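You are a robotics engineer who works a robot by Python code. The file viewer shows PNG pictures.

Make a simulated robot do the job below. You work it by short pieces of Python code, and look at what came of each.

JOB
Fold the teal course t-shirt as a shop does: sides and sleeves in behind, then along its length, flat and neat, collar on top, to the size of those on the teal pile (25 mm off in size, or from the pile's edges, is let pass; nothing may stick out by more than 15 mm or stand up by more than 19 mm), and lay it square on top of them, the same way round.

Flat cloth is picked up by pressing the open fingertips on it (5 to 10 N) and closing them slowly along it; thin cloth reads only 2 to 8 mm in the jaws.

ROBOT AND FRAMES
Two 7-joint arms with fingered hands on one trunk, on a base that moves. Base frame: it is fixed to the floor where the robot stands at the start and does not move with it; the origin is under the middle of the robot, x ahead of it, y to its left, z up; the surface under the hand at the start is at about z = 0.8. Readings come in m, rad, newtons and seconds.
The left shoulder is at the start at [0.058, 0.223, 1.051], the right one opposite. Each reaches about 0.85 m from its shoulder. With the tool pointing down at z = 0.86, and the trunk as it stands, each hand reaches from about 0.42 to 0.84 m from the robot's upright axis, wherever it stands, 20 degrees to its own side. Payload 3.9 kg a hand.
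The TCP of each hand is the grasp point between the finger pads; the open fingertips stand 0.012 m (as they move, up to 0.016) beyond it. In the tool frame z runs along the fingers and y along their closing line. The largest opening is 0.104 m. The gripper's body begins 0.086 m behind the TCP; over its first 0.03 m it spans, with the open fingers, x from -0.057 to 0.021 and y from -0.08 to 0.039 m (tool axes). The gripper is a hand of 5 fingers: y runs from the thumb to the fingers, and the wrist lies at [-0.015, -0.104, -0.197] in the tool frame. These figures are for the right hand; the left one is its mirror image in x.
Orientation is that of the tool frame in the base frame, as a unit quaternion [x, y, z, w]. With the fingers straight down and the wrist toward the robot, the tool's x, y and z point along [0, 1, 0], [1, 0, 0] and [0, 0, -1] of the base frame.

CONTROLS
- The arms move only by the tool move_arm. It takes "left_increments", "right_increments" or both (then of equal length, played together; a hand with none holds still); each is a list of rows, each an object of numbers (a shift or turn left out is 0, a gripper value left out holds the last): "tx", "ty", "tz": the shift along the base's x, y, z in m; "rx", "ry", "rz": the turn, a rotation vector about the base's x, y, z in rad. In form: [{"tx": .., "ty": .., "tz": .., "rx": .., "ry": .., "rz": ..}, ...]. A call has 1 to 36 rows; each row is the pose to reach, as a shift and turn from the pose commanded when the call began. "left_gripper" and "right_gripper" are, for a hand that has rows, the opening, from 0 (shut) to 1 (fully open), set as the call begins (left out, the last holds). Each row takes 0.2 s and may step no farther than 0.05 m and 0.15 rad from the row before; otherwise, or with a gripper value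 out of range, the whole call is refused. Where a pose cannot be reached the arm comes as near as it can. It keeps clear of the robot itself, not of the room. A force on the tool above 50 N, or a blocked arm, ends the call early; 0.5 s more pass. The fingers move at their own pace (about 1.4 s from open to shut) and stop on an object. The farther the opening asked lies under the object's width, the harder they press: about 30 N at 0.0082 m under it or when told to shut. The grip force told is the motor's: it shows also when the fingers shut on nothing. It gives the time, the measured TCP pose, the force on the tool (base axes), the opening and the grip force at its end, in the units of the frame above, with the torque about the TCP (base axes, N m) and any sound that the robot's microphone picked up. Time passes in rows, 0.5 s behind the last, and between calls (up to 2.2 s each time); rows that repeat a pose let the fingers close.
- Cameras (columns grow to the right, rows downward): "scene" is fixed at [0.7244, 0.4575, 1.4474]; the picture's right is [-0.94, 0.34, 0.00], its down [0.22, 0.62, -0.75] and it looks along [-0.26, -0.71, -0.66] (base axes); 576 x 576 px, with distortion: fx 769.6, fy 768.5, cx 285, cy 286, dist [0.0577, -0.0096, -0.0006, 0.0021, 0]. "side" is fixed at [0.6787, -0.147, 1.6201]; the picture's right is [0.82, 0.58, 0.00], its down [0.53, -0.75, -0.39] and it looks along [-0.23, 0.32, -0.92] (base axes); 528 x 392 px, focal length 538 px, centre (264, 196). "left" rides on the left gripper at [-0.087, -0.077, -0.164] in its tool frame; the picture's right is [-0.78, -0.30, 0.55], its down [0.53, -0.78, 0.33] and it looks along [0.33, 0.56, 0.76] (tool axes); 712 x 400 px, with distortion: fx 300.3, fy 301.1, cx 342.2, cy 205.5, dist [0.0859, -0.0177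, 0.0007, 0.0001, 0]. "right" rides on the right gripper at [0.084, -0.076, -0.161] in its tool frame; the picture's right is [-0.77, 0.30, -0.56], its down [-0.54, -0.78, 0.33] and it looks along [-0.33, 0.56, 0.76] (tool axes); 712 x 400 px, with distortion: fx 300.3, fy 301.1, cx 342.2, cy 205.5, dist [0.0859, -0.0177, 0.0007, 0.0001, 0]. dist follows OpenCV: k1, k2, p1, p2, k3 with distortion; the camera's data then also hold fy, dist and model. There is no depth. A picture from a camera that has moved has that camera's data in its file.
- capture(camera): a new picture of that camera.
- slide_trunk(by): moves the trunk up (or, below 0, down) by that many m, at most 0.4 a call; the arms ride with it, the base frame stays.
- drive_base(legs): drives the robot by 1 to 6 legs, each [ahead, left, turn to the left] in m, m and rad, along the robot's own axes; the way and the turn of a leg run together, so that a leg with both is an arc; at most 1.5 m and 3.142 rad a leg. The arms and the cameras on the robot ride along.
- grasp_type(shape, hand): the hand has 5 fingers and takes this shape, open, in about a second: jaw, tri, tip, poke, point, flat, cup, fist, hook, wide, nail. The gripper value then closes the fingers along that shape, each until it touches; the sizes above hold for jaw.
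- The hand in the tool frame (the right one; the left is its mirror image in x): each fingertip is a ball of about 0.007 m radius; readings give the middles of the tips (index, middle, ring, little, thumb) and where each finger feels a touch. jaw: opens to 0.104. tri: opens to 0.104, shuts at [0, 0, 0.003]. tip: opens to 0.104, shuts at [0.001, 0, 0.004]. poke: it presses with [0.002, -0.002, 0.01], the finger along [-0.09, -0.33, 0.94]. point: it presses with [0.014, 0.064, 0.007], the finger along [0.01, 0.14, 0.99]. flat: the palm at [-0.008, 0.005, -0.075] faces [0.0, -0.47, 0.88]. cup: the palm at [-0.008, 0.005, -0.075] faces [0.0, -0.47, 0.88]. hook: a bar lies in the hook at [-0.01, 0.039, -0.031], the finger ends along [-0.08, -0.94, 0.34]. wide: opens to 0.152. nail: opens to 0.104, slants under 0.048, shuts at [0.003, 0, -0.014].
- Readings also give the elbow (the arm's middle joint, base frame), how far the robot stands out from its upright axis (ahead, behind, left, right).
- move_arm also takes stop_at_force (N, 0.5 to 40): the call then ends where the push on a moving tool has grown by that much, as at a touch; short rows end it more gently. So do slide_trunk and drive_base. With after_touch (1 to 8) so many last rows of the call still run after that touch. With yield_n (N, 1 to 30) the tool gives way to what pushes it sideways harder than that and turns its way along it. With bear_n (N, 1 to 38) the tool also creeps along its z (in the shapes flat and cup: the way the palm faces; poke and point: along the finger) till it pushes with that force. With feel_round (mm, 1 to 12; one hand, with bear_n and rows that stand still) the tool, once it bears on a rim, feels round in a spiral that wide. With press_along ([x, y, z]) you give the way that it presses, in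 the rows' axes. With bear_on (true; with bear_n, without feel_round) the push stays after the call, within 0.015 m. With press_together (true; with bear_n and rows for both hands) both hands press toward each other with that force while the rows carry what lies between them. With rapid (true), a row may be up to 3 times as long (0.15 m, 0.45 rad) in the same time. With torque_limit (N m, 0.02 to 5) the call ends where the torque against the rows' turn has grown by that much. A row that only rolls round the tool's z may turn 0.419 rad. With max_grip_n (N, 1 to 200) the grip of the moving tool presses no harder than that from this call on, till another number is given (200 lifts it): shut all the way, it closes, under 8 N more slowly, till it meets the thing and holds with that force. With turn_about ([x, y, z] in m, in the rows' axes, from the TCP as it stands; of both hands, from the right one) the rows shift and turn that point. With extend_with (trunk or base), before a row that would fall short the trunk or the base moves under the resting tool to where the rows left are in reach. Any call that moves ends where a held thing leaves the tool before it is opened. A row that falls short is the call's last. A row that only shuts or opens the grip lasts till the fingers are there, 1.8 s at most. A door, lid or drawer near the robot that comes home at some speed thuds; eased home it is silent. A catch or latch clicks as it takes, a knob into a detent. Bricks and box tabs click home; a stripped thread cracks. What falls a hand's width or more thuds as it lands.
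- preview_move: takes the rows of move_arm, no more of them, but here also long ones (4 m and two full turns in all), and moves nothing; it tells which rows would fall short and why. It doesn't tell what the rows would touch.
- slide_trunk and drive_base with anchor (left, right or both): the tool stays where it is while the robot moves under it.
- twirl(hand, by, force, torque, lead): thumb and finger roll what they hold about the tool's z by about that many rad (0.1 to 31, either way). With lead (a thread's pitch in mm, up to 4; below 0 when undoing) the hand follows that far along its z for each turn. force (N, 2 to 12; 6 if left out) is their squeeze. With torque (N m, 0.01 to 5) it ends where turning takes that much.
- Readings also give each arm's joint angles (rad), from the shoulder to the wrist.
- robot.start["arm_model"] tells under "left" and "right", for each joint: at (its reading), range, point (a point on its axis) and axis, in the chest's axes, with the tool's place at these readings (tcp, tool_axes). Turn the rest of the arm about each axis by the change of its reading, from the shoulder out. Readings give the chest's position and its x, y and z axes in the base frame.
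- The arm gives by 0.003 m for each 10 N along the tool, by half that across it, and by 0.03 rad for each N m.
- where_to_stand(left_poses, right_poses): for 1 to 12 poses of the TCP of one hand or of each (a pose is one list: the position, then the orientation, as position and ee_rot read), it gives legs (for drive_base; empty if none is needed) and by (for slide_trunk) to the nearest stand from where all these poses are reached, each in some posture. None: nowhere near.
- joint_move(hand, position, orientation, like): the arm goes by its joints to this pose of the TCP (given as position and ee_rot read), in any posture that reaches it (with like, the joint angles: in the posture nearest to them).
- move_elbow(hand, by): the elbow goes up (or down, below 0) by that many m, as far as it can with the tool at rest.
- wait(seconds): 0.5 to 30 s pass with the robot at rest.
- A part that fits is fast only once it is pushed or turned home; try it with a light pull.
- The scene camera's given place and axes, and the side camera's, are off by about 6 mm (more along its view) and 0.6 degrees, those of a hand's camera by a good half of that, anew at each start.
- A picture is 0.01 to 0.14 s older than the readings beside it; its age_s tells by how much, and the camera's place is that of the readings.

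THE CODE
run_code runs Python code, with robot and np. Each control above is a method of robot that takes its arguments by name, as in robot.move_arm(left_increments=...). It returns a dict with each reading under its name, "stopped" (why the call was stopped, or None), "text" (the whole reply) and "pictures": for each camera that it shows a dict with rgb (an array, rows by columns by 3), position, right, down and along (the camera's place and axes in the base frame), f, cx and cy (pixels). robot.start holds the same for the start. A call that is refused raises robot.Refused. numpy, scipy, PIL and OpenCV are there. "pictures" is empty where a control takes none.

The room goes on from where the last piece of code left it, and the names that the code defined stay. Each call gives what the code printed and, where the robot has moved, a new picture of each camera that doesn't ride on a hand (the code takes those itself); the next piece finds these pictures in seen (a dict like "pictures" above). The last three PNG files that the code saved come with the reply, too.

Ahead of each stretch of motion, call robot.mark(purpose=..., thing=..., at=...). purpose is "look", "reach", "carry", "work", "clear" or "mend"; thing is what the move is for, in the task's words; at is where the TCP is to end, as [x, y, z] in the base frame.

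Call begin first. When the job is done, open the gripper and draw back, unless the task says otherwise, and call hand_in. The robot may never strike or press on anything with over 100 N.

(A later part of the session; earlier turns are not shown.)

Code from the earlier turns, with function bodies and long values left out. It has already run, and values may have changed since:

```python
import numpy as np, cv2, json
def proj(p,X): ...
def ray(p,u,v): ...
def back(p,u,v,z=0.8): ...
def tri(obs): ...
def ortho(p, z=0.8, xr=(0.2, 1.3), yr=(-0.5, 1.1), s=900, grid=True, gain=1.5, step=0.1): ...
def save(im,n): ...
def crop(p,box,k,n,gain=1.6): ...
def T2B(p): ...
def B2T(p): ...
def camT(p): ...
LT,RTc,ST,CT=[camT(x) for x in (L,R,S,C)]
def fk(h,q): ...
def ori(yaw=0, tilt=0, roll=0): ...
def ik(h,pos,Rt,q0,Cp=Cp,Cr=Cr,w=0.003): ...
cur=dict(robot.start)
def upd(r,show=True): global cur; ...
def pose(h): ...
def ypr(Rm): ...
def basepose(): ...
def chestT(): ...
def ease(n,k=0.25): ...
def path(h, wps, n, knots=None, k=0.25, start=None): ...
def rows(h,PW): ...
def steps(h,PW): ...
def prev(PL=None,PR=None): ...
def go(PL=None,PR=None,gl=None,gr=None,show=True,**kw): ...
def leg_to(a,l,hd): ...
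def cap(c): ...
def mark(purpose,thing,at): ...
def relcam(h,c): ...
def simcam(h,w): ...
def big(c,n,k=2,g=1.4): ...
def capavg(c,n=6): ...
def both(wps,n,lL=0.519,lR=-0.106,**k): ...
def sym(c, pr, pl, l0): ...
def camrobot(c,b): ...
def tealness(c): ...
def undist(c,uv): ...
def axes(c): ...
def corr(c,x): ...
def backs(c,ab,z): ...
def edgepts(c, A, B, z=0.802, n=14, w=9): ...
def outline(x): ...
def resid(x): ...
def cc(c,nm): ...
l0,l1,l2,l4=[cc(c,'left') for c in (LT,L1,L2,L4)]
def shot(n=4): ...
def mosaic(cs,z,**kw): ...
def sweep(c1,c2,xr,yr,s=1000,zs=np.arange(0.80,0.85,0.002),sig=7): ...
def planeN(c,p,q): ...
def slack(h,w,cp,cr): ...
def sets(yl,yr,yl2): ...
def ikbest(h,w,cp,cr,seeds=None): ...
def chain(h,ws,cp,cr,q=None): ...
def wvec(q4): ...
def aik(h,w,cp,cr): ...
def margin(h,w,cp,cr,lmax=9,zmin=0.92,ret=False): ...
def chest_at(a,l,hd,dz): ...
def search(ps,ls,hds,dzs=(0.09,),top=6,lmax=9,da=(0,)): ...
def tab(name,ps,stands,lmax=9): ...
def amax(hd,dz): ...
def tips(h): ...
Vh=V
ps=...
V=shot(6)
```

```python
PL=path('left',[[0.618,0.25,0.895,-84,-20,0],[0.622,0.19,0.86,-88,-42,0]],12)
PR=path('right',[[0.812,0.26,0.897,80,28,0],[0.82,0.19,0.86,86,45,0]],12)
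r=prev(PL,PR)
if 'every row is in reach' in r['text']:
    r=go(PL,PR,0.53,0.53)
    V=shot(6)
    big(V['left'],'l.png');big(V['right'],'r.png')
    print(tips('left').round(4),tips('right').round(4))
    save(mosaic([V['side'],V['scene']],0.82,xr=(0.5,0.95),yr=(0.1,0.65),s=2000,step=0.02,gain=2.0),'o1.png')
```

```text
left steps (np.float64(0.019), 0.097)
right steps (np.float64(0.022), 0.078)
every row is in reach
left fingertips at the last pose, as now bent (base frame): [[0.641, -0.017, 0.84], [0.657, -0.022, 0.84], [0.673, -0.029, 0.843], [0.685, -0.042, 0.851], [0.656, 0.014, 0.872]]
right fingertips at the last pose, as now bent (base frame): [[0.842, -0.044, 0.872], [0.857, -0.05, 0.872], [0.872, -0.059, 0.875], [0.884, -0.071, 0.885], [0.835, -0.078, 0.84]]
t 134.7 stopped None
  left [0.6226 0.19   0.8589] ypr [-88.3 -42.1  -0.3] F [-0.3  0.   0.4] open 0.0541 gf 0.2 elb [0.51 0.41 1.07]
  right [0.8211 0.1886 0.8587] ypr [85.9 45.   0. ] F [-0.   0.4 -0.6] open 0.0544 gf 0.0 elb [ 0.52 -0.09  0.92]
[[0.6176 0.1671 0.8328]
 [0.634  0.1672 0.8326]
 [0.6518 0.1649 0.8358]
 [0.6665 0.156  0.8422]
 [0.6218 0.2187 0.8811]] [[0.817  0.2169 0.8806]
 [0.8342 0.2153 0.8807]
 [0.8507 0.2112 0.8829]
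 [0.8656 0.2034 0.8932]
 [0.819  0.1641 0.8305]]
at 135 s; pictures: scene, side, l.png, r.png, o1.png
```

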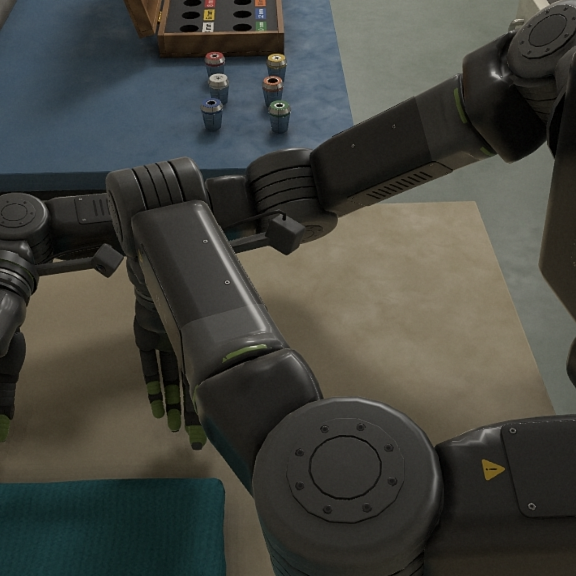

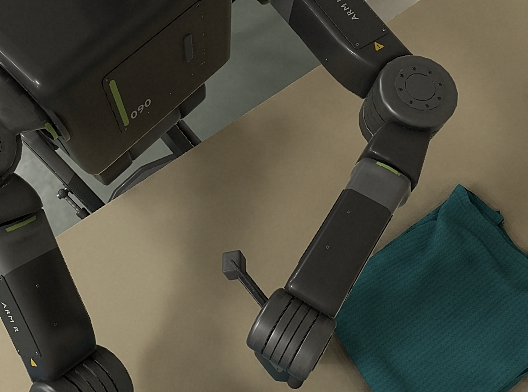

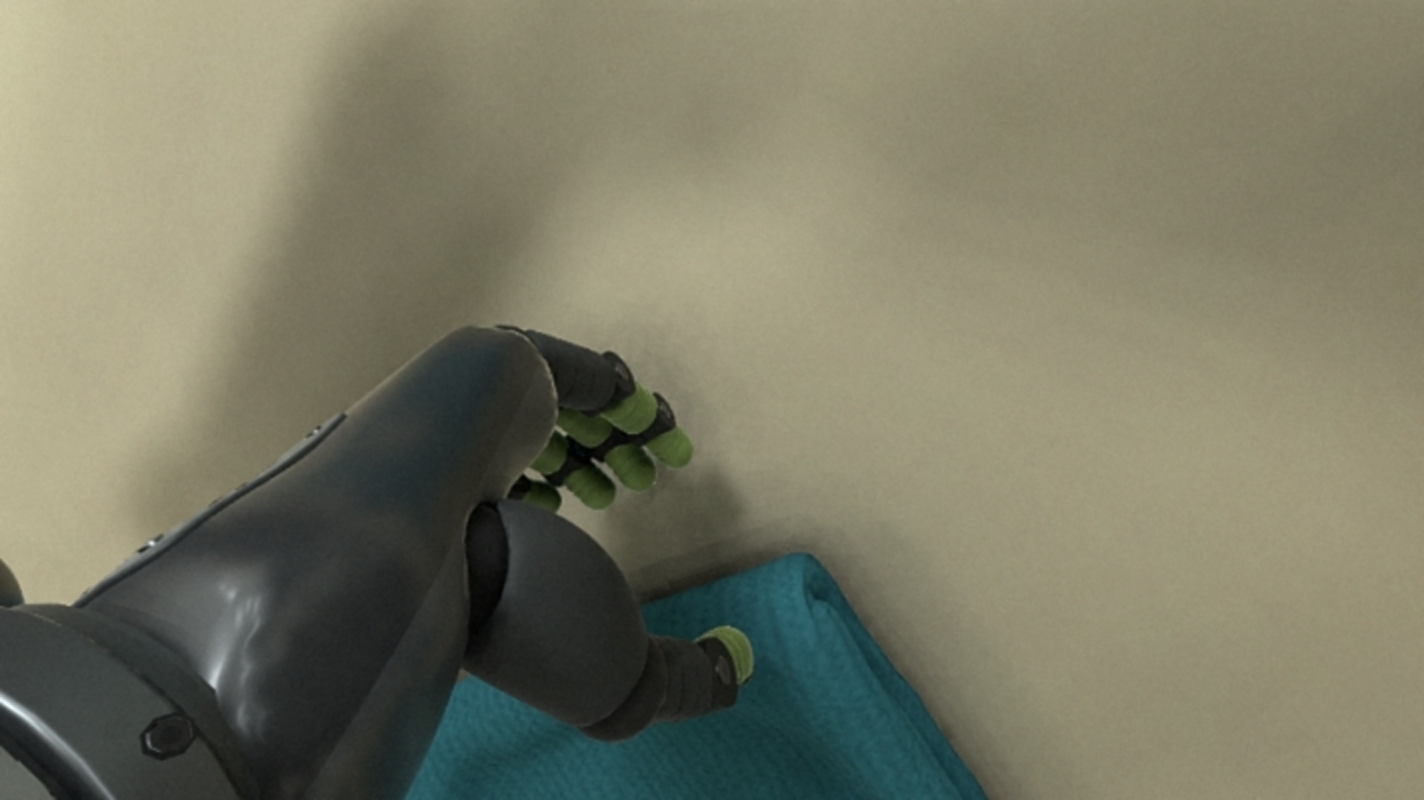

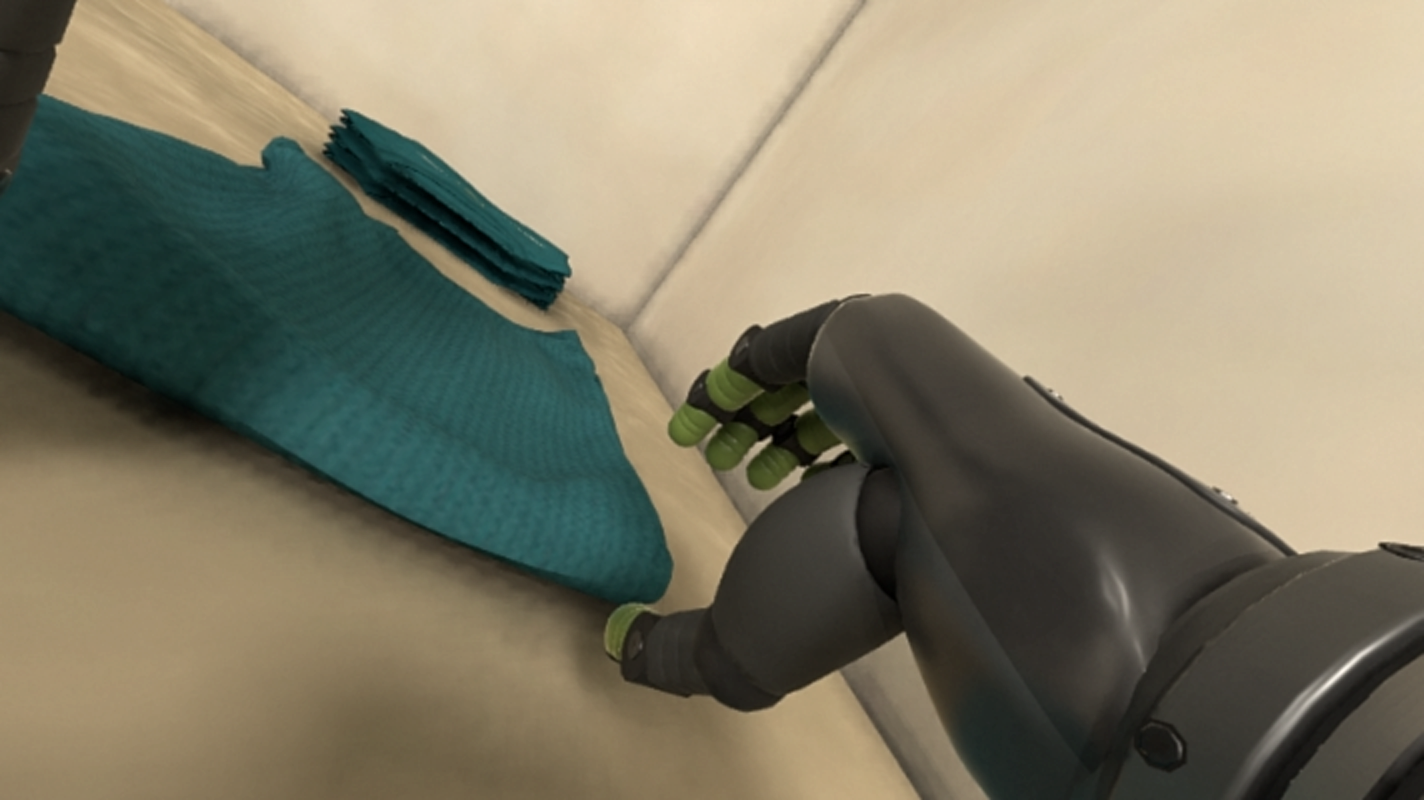

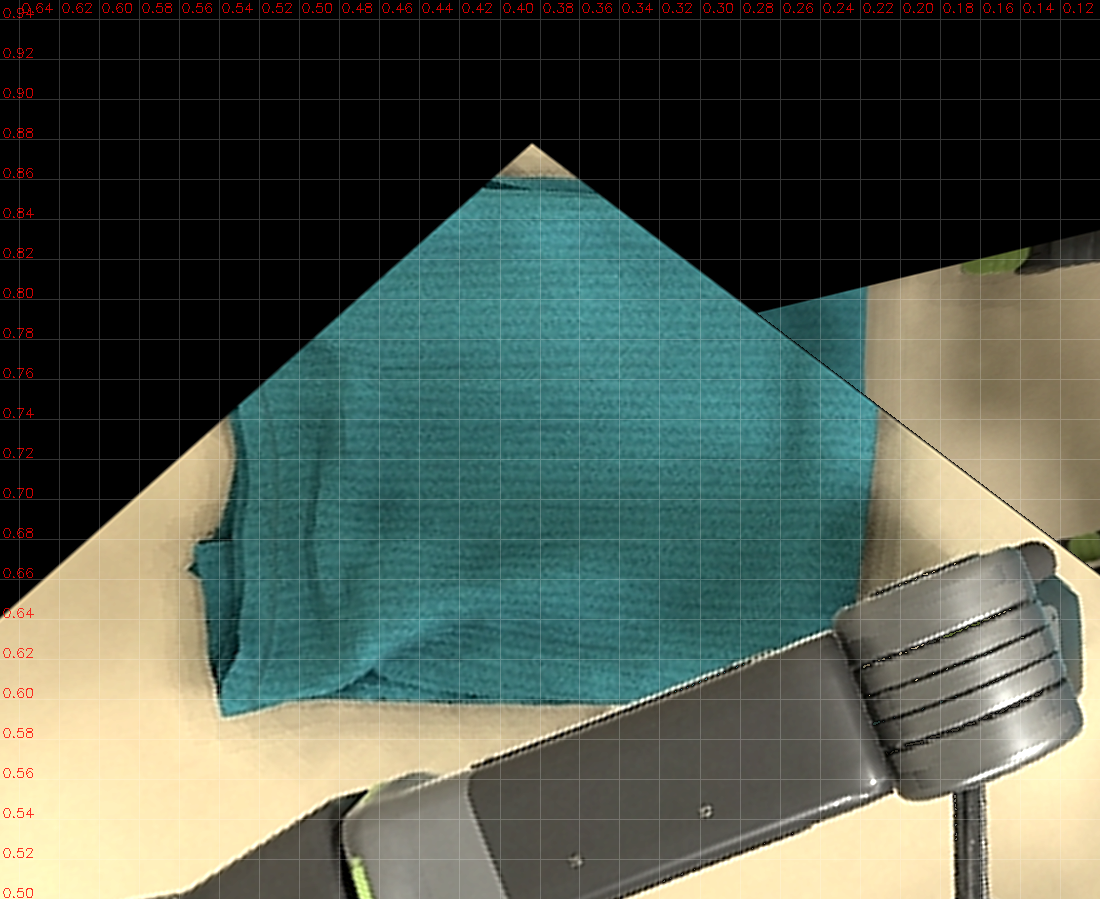

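```python
def section(cams,a,lr,zr=(0.795,0.87),s=6000):
    ls=np.arange(lr[0],lr[1],1/s);zs=np.arange(zr[1],zr[0],-1/s)
    X=np.stack([np.full((len(zs),len(ls)),a),np.repeat(ls[None],len(zs),0),np.repeat(zs[:,None],len(ls),1)],-1)
    out=np.zeros(X.shape[:2]+(3,),np.uint8)+255
    cols=[(255,0,0),(0,150,0),(0,0,255),(200,0,200),(255,150,0),(0,0,0)]
    for c,col in zip(cams,cols):
        T,_=tealness(c);uv=proj(c,X).astype(np.float32);m=(cv2.remap(T,uv[...,0],uv[...,1],cv2.INTER_LINEAR)>10).astype(np.uint8)
        out[m==0]=(out[m==0]*0.93).astype(np.uint8)
        cs,_=cv2.findContours(m,cv2.RETR_LIST,cv2.CHAIN_APPROX_NONE);cv2.drawContours(out,cs,-1,col,1)
    for l in np.arange(np.ceil(lr[0]*100)/100,lr[1],0.01):
        x=int((l-lr[0])*s);cv2.line(out,(x,0),(x,8),(0,0,0),1);cv2.putText(out,f'{l:.2f}',(x-15,22),0,0.4,(0,0,0),1)
    for z in np.arange(0.8,zr[1],0.01):
        y=int((zr[1]-z)*s);cv2.line(out,(0,y),(8,y),(0,0,0),1);cv2.putText(out,f'{z:.2f}',(10,y+4),0,0.4,(0,0,0),1)
    return out
cams=[V['left'],V['right'],V['scene'],V['side'],Vh['left'],Vh['scene']]
save(np.vstack([np.hstack([section(cams,a,(0.19,0.29)) for a in row]) for row in ([0.625,0.72],[0.79,0.82])]),'c1.png')
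```

```text
at 135 s; pictures: c1.png
```

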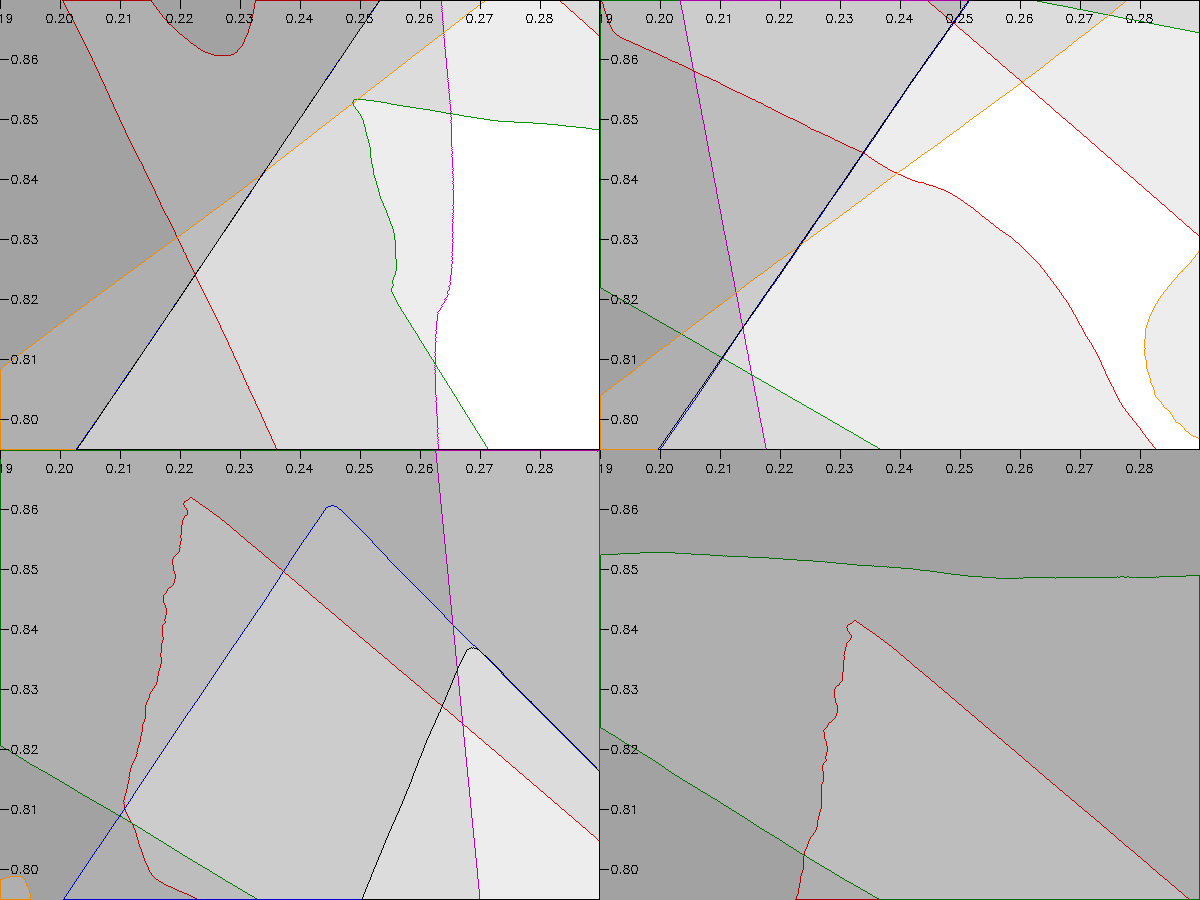

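```python
PL=path('left',[[0.622,0.205,0.838,-88,-42,0],[0.622,0.222,0.8343,-88,-42,0],[0.622,0.237,0.8343,-88,-42,0]],7)
PR=path('right',[[0.821,0.203,0.84,86,45,0],[0.822,0.219,0.8365,86,45,0],[0.822,0.234,0.8365,86,45,0]],7)
r=go(PL,PR)
print(tips('left').round(4),tips('right').round(4))
Va=shot(2)
dz=[0.002,0.005,0.008,0.0105,0.012,0.012,0.012,0.012]
PL=np.array([[0.622,0.237,0.8343-d,-88,-42,0] for d in dz]);PR=np.array([[0.822,0.234,0.8365-d*1.1,86,45,0] for d in dz])
r=go(PL,PR,0,0)
print(tips('left').round(4),tips('right').round(4))
V=shot(3)
save(np.hstack([Va['left']['rgb'],Va['right']['rgb']]),'c1.png');big(V['left'],'l.png');big(V['right'],'r.png')
```

```text
t 137.0 stopped None
  left [0.6219 0.2369 0.8343] ypr [-87.9 -42.1   0.1] F [ 0.3 -0.1  0.6] open 0.0541 gf 0.0 elb [0.51 0.46 1.06]
  right [0.8216 0.2355 0.8363] ypr [85.8 45.1  0.2] F [ 0.4  0.3 -0.7] open 0.0547 gf 0.0 elb [ 0.53 -0.06  0.91]
[[0.6171 0.214  0.8081]
 [0.6335 0.2142 0.808 ]
 [0.6513 0.212  0.8113]
 [0.666  0.2031 0.8178]
 [0.621  0.2656 0.8565]] [[0.8175 0.2638 0.8583]
 [0.8347 0.2621 0.8584]
 [0.8512 0.258  0.8605]
 [0.8661 0.2503 0.8707]
 [0.8195 0.2111 0.808 ]]
t 139.1 stopped None
  left [0.6216 0.2369 0.8217] ypr [-88.  -42.1   0.2] F [ 0.2 -0.2  1.1] open 0.0 gf 10.6 elb [0.51 0.46 1.05]
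  right [0.8223 0.2342 0.8235] ypr [85.7 45.1  0.1] F [-0.1  0.4 -0.3] open 0.0 gf 0.0 elb [ 0.53 -0.06  0.91]
[[0.6159 0.2375 0.8171]
 [0.6333 0.2377 0.8147]
 [0.6497 0.2332 0.8183]
 [0.6652 0.2257 0.8268]
 [0.6217 0.2531 0.8297]] [[0.8167 0.2432 0.8249]
 [0.8333 0.243  0.8254]
 [0.8498 0.2365 0.8279]
 [0.8648 0.2296 0.8386]
 [0.8217 0.2261 0.8105]]
at 140 s; pictures: scene, side, c1.png, l.png, r.png
```

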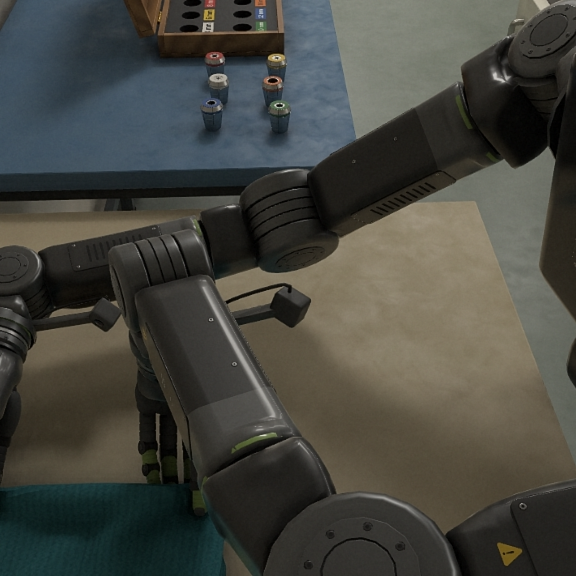

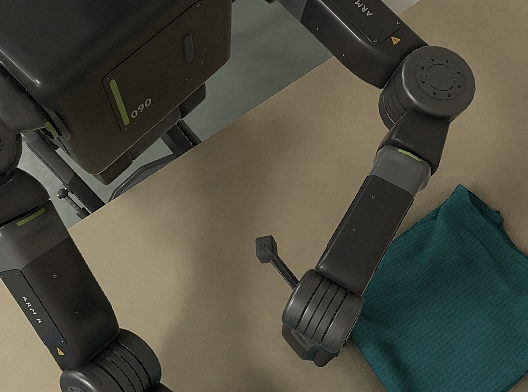

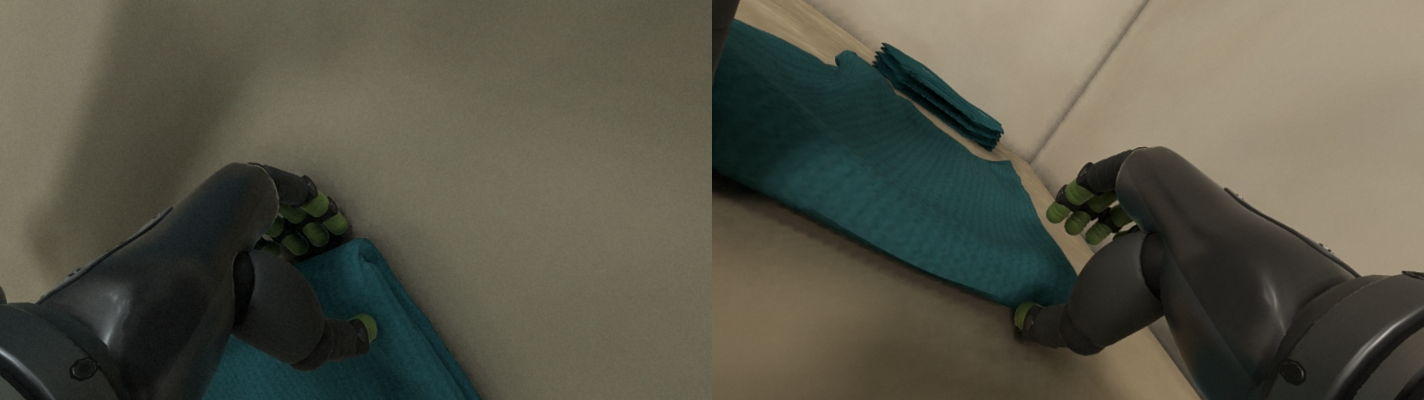

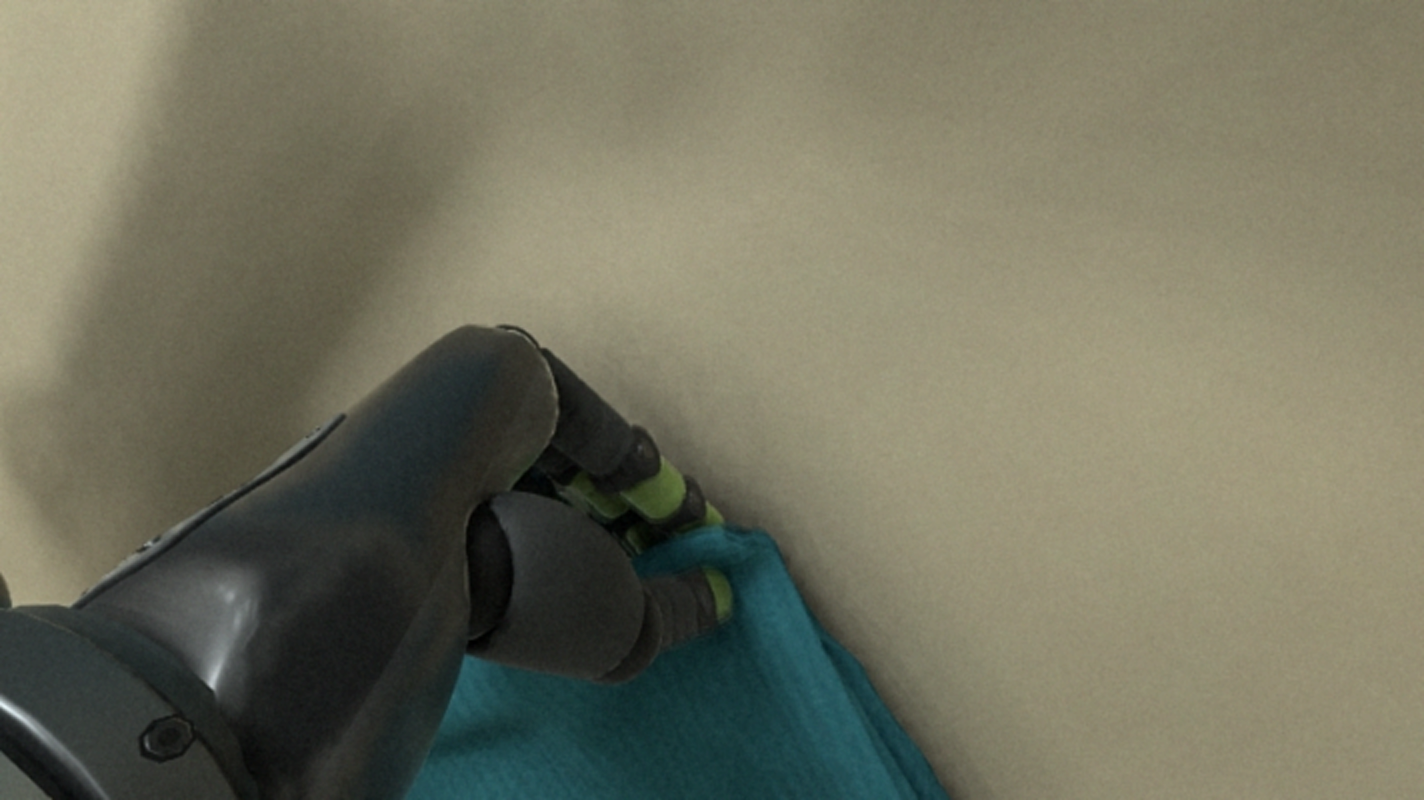

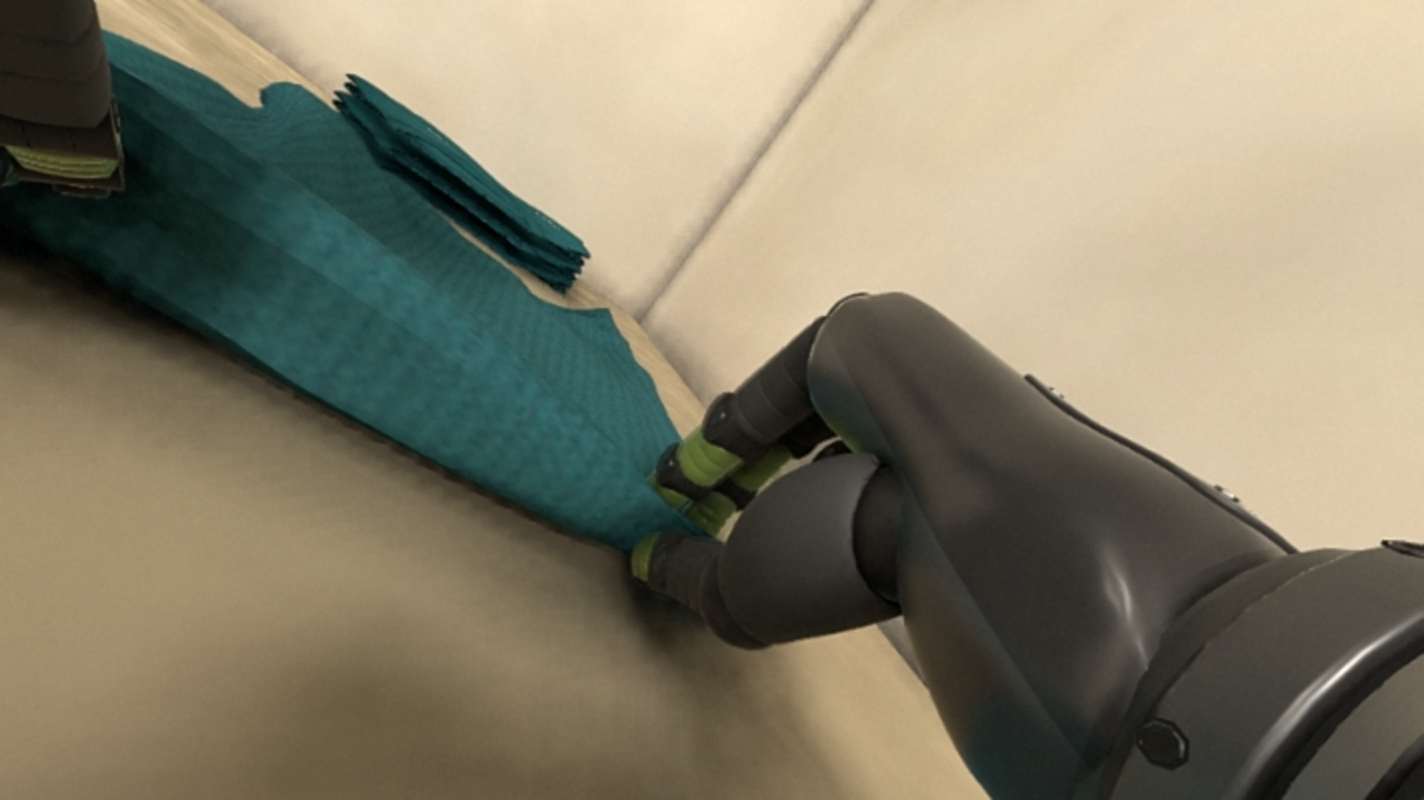

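```python
mark('carry','folded t-shirt onto the teal pile',[0.72,1.07,0.9])
PL=path('left',[[0.622,0.24,0.845,-88,-41,0],[0.621,0.262,0.93,-88,-36,0]],8);PR=path('right',[[0.822,0.237,0.847,86,44,0],[0.822,0.26,0.93,86,37,0]],8)
r=go(PL,PR)
print(tips('left').round(4),tips('right').round(4))
V=shot(3)
big(V['left'],'l.png');big(V['right'],'r.png')
```

```text
t 141.9 stopped None
  left [0.6215 0.2627 0.9303] ypr [-87.7 -35.9  -0.1] F [ 0.5  0.5 -0.6] open 0.0 gf 30.3 elb [0.5 0.5 1.1]
  right [0.8221 0.2603 0.9306] ypr [86.  37.1  0. ] F [-0.7  0.5 -1. ] open 0.0 gf 30.3 elb [ 0.55 -0.07  0.96]
[[0.6155 0.2621 0.9253]
 [0.6314 0.2633 0.9249]
 [0.6498 0.264  0.9289]
 [0.6642 0.2567 0.9398]
 [0.6208 0.2774 0.9357]] [[0.8153 0.2678 0.9296]
 [0.8341 0.267  0.9301]
 [0.8503 0.2605 0.9307]
 [0.8636 0.2516 0.9415]
 [0.8211 0.2522 0.9195]]
at 142 s; pictures: scene, side, l.png, r.png
```

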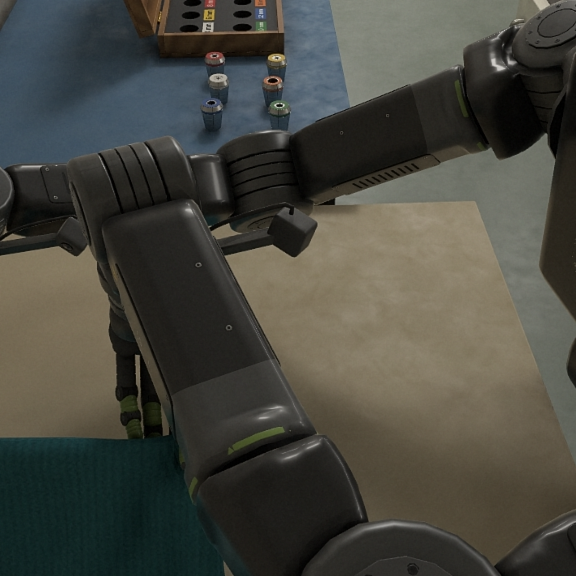

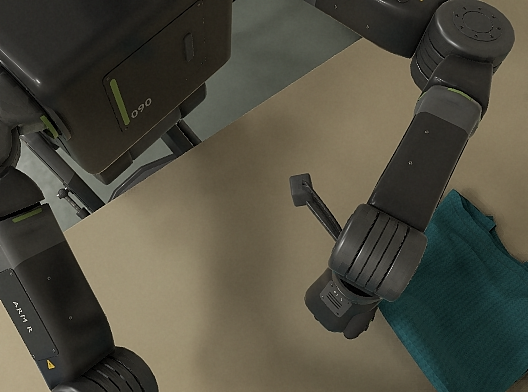

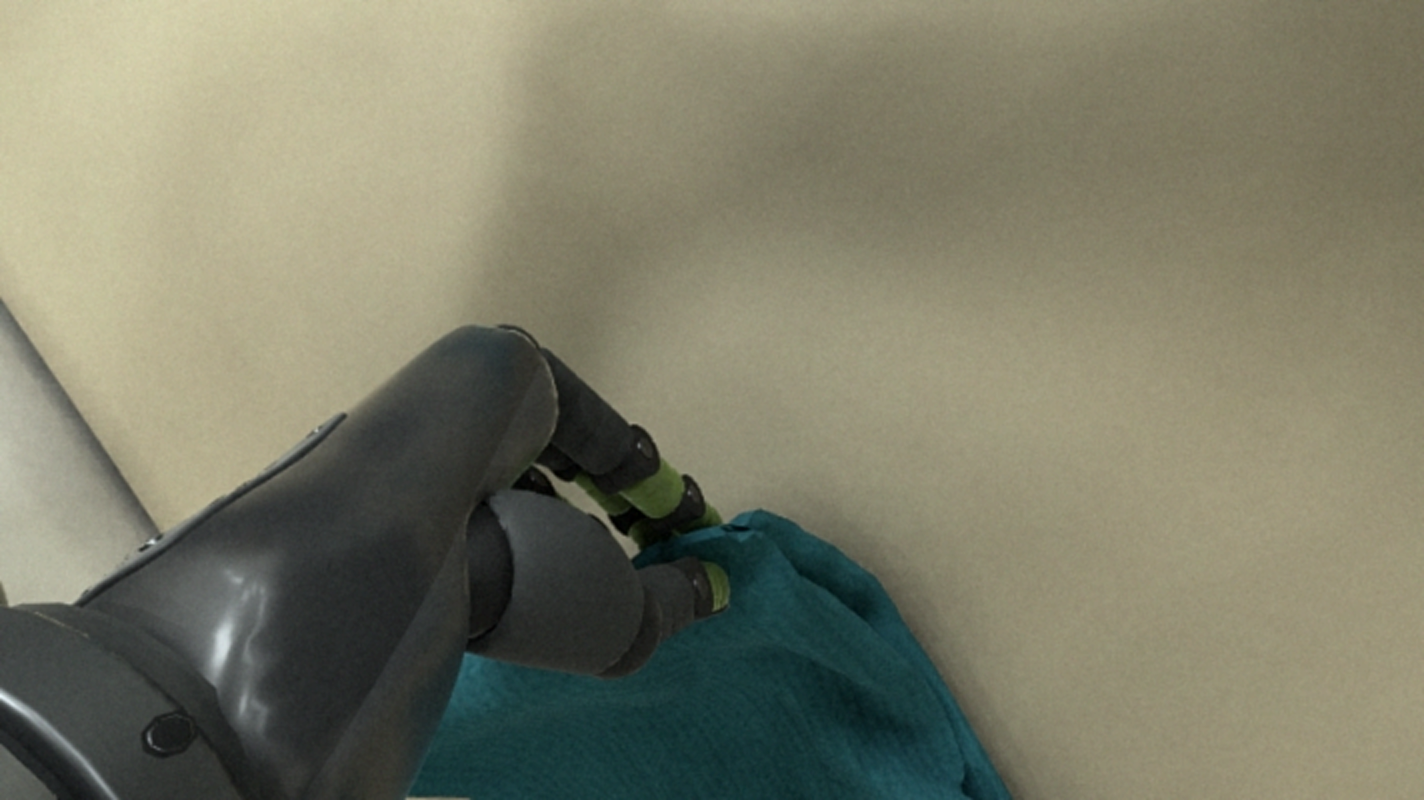

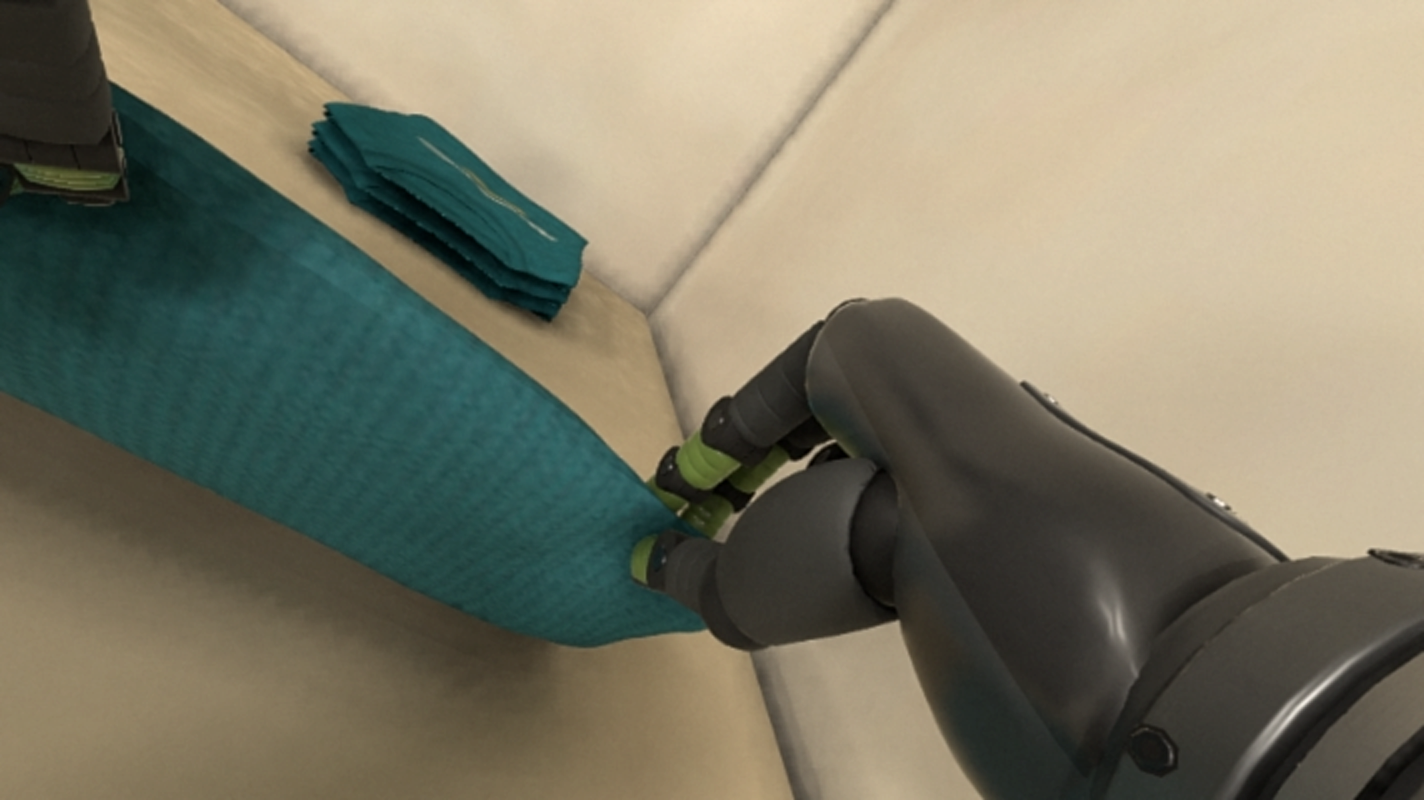

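```python
print('scene cam in the earlier high left picture',proj(simcam('left',[0.2844,0.5188,1.3546,0,38.1,0]),CT['position'])*2,CT['position'])
print('side cam in the earlier high right picture',proj(simcam('right',[0.285,-0.1065,1.355,0,38.1,0]),ST['position'])*2)
rr=V['right']
print('near shoulder',tri([(rr,163.5,51.5),(l2,243,167)]))
print('near collar',tri([(rr,186,83.5),(l2,283,142.5)]))
print('near fold',tri([(l0,119,240),(l2,154.5,130),(rr,211,57.5)]))
print('far fold',tri([(l0,149,150),(l2,223.5,32),(l4,10,237),(rr,294,120.5)]))
crop(rr,(140,35,310,175),7,'c1.png',2.2)
```

```text
scene cam in the earlier high left picture [510.39746406 324.38393329] [0.55444053 0.6531901  1.4474    ]
side cam in the earlier high right picture [ 667.21613766 -195.05808537]
near shoulder (array([0.56261443, 0.79720594, 0.85342003]), [array([-1.9,  0.1]), array([-0.6, -1.9])])
near collar (array([0.62312599, 0.75755848, 0.83885821]), [array([-1.1,  0.1]), array([-0.4, -1.1])])
near fold (array([0.59059834, 1.10667754, 0.85364512]), [array([0.7, 0.4]), array([0.4, 0.5]), array([ 1. , -0.5])])
far fold (array([0.86096672, 1.08229149, 0.85512667]), [array([-0. , -0.1]), array([ 0.4, -0.3]), array([-0.6,  0.5]), array([-0.1,  0.1])])
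at 142 s; pictures: c1.png
```

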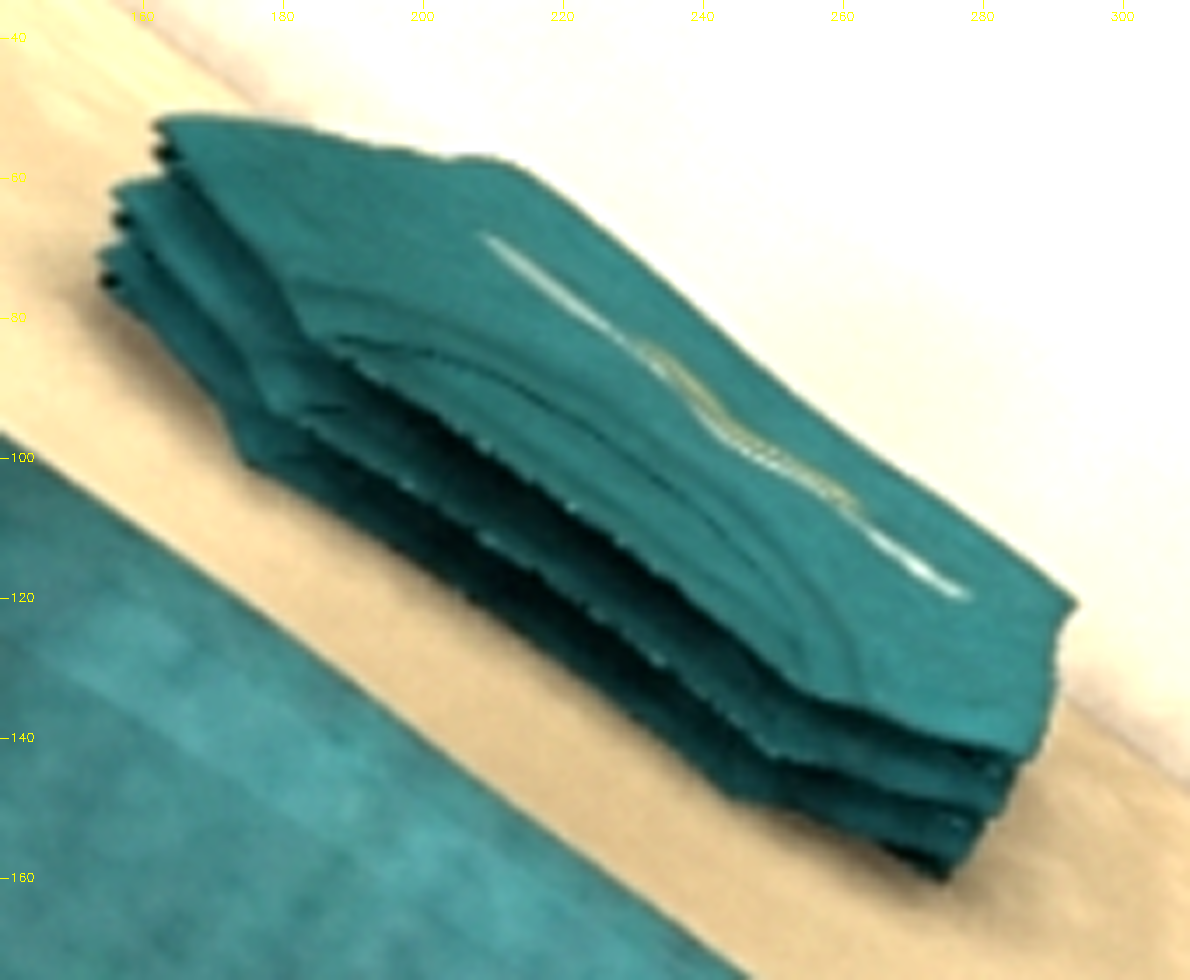

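```python
print(cur['text'][:1500])
print(pose('left'),pose('right'),basepose())
import inspect
c=shot(0) if False else None
```

```text
time_s: 141.9
left_position: [0.6716, 0.0648, 0.9303]
left_ee_rot: [0.943, -0.125, 0.04, -0.306]
left_wrist_force: [0.6, 0.3, -0.6]
left_torque: [-0.07, 0.11, -0.01]
left_opening: 0.0
left_grasp_force: 30.3
left_shape: jaw
left_fingertips: [[-0.006, 0.0032, 0.0039], [0.0099, 0.003, 0.0045], [0.0283, 0.0006, 0.0012], [0.0424, 0.0006, -0.0122], [-0.0001, -0.0151, 0.0043]]
left_joint angles: [1.641, 0.133, -1.381, 1.501, 1.532, -1.737, -0.344]
left_elbow: [0.631, 0.327, 1.099]
right_position: [0.8623, 0.0026, 0.9306]
right_ee_rot: [0.176, 0.932, 0.313, 0.059]
right_wrist_force: [-0.5, 0.7, -1.0]
right_torque: [0.1, -0.02, -0.04]
right_opening: 0.0
right_grasp_force: 30.3
right_shape: jaw
right_fingertips: [[0.0073, 0.005, 0.005], [-0.0115, 0.0057, 0.0049], [-0.0282, 0.0017, 0.0012], [-0.042, 0.0019, -0.0122], [0.0004, -0.0132, 0.0039]]
right_joint angles: [1.124, 0.34, -0.595, 1.047, 1.815, -1.148, -1.107]
right_elbow: [0.508, -0.231, 0.956]
left joints allow a turn about the tool's z of: [1.222, -2.269]
right joints allow a turn about the tool's z of: [3.491, -0.698]
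trunk travel left (down, up): [-0.224, 0.167]
robot x, y, heading: [0.2404, 0.1277, -0.123]
stands out: [0.69, 0.4, 0.31, 0.4]
chest position: [0.2386, 0.1272, 1.1085]
chest axes: [[0.9867, -0.1255, -0.1034], [0.1262, 0.992, 0.0006], [0.1025, -0.0137, 0.9946]]
(array([0.62148996, 0.26267057, 0.9303    ]), array([[ 0.99918119,  0.03212081, -0.02460084],
       [ 0.04044532, -0.80891216,  0.5865367 ],
       [-0.00105988, -0.58705142, -0.80954895]])) (array([0.82206393, 0.2603439 , 0.9306    ]), array([[-9.97583591e-01,  5.55145414e-02,  4.17745652e-02],
       [ 6.94761735e-02,  7.95377842e-01,  6.02118884e-01],
       [ 1.99790220e-04,  6.03566255e-01, -7.97312822e-01]])) [ 0.19121187  0.1937459  10.35261912]
at 142 s; pictures: none, as the robot has not moved
```

```python
c=shot(4)
big(c['side'],'side.png'); big(c['scene'],'scene.png')
print(ypr(pose('left')[1]),ypr(pose('right')[1]))
PL=path('left',[[0.6215,0.30,1.05,-88,-33],[0.6215,0.32,1.15,-88,-30]],14)
PR=path('right',[[0.822,0.297,1.05,84,33],[0.822,0.317,1.15,83,30]],14)
r=prev(PL,PR)
```

```text
[-8.77260568e+01 -3.59480463e+01 -7.50131436e-02] [8.60074335e+01 3.71257411e+01 1.43571455e-02]
left steps (np.float64(0.02), 0.01)
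right steps (np.float64(0.02), 0.013)
every row is in reach
left fingertips at the last pose, as now bent (base frame): [[0.682, 0.12, 1.145], [0.698, 0.116, 1.145], [0.715, 0.111, 1.149], [0.728, 0.101, 1.16], [0.692, 0.134, 1.154]]
right fingertips at the last pose, as now bent (base frame): [[0.875, 0.066, 1.148], [0.892, 0.059, 1.148], [0.905, 0.047, 1.15], [0.916, 0.036, 1.161], [0.875, 0.048, 1.14]]
at 142 s; pictures: scene, side, side.png, scene.png
```

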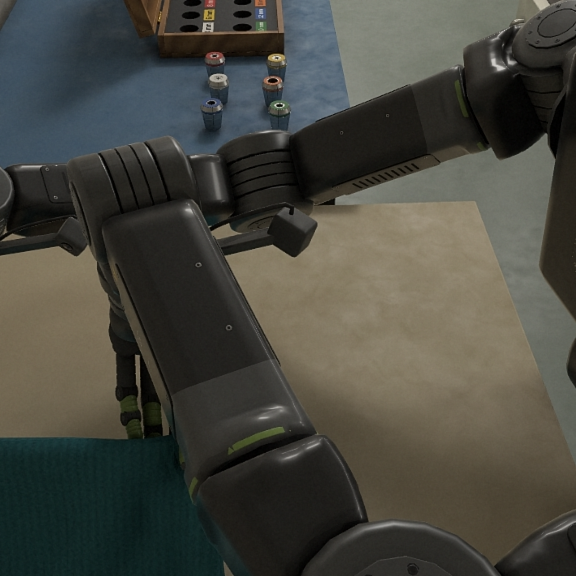

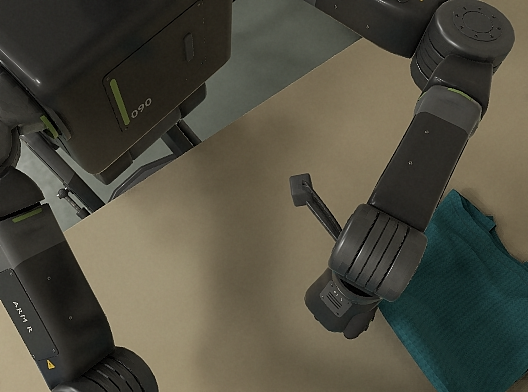

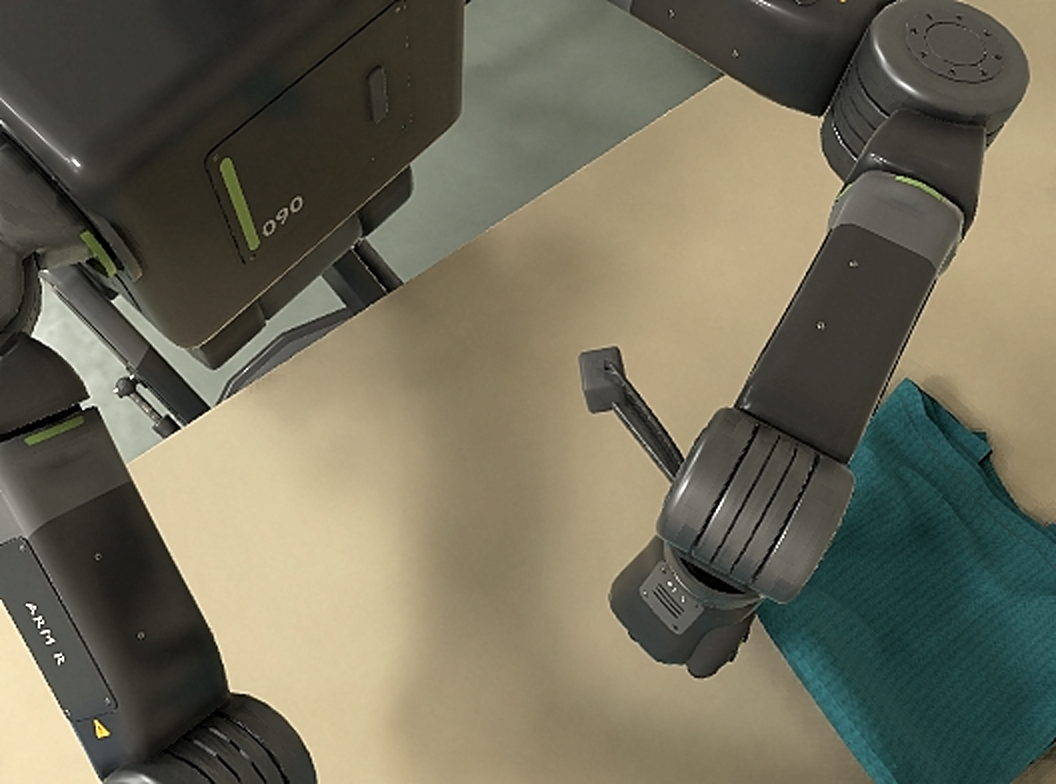

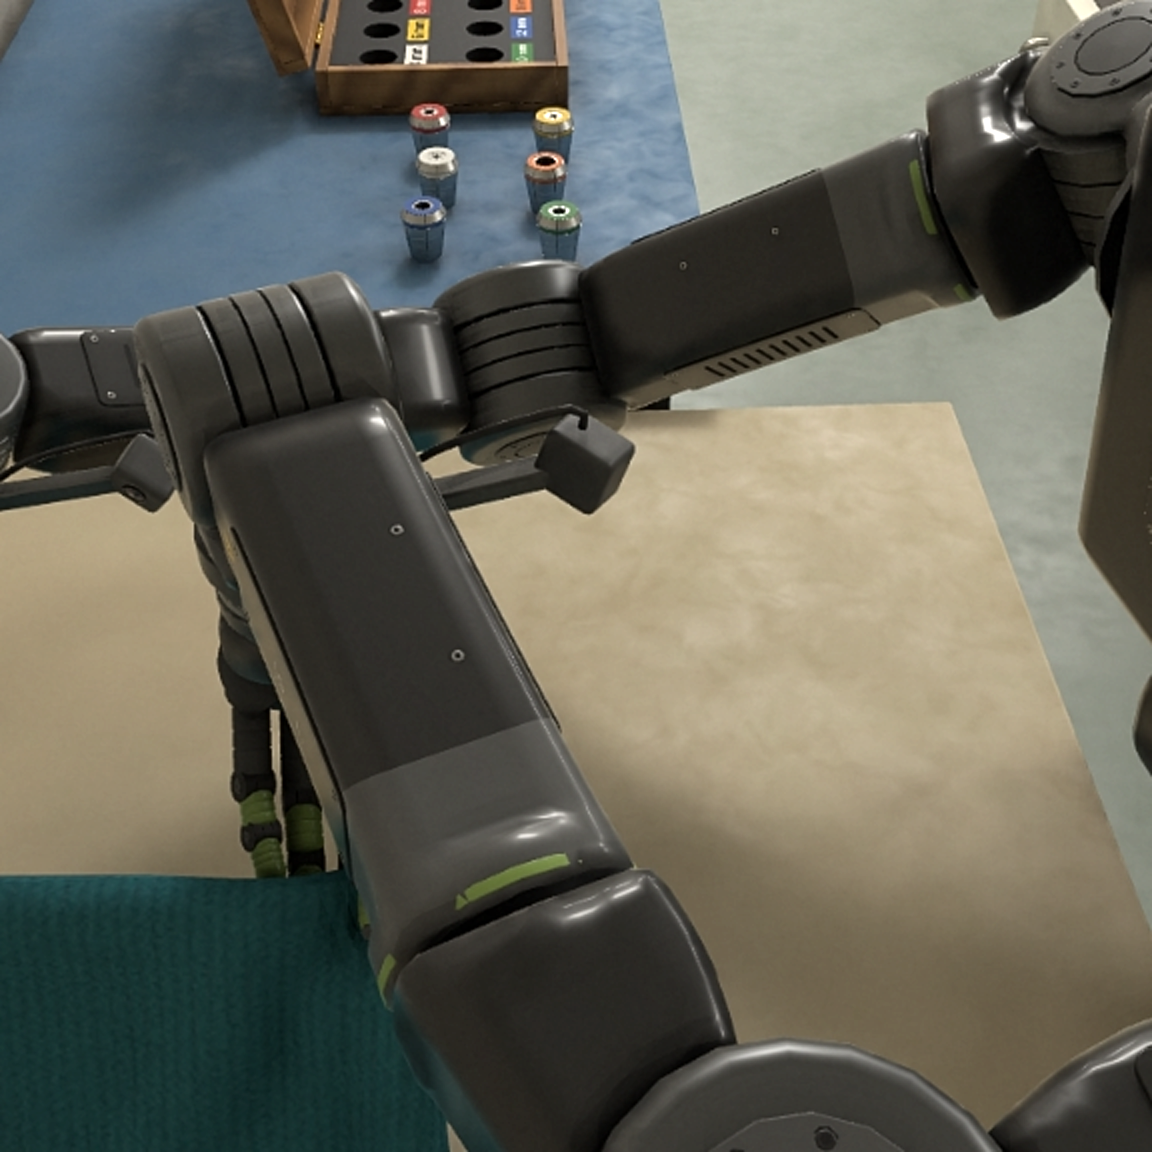

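```python
mark('carry','teal course t-shirt',[0.6215,0.32,1.15])
go(PL,PR,show=False)
print(pose('left')[0],pose('right')[0],ypr(pose('left')[1]),ypr(pose('right')[1]),basepose(),chestT())
print(cur['left_wrist_force'],cur['right_wrist_force'],cur['left_opening'],cur['right_opening'])
c=shot(4)
big(c['left'],'left.png'); big(c['right'],'right.png')
```

```text
[0.62166498 0.31962932 1.1499    ] [0.82182735 0.31727846 1.1498    ] [-8.80685283e+01 -3.00652863e+01  1.12542620e-02] [ 8.34047724e+01  2.97637044e+01 -7.64815965e-02] [ 0.19121187  0.1937459  10.4099149 ] (array([0.18952414, 0.1931122 , 1.1092    ]), array([[ 9.79173976e-01, -1.76223336e-01,  1.01184428e-01],
       [ 1.75336293e-01,  9.84345354e-01,  1.78762844e-02],
       [-1.02800000e-01,  3.00000000e-04,  9.94700000e-01]]))
[0.5, -0.2, -0.7] [-0.6, 0.4, -1.2] 0.0 0.0
at 146 s; pictures: scene, side, left.png, right.png
```

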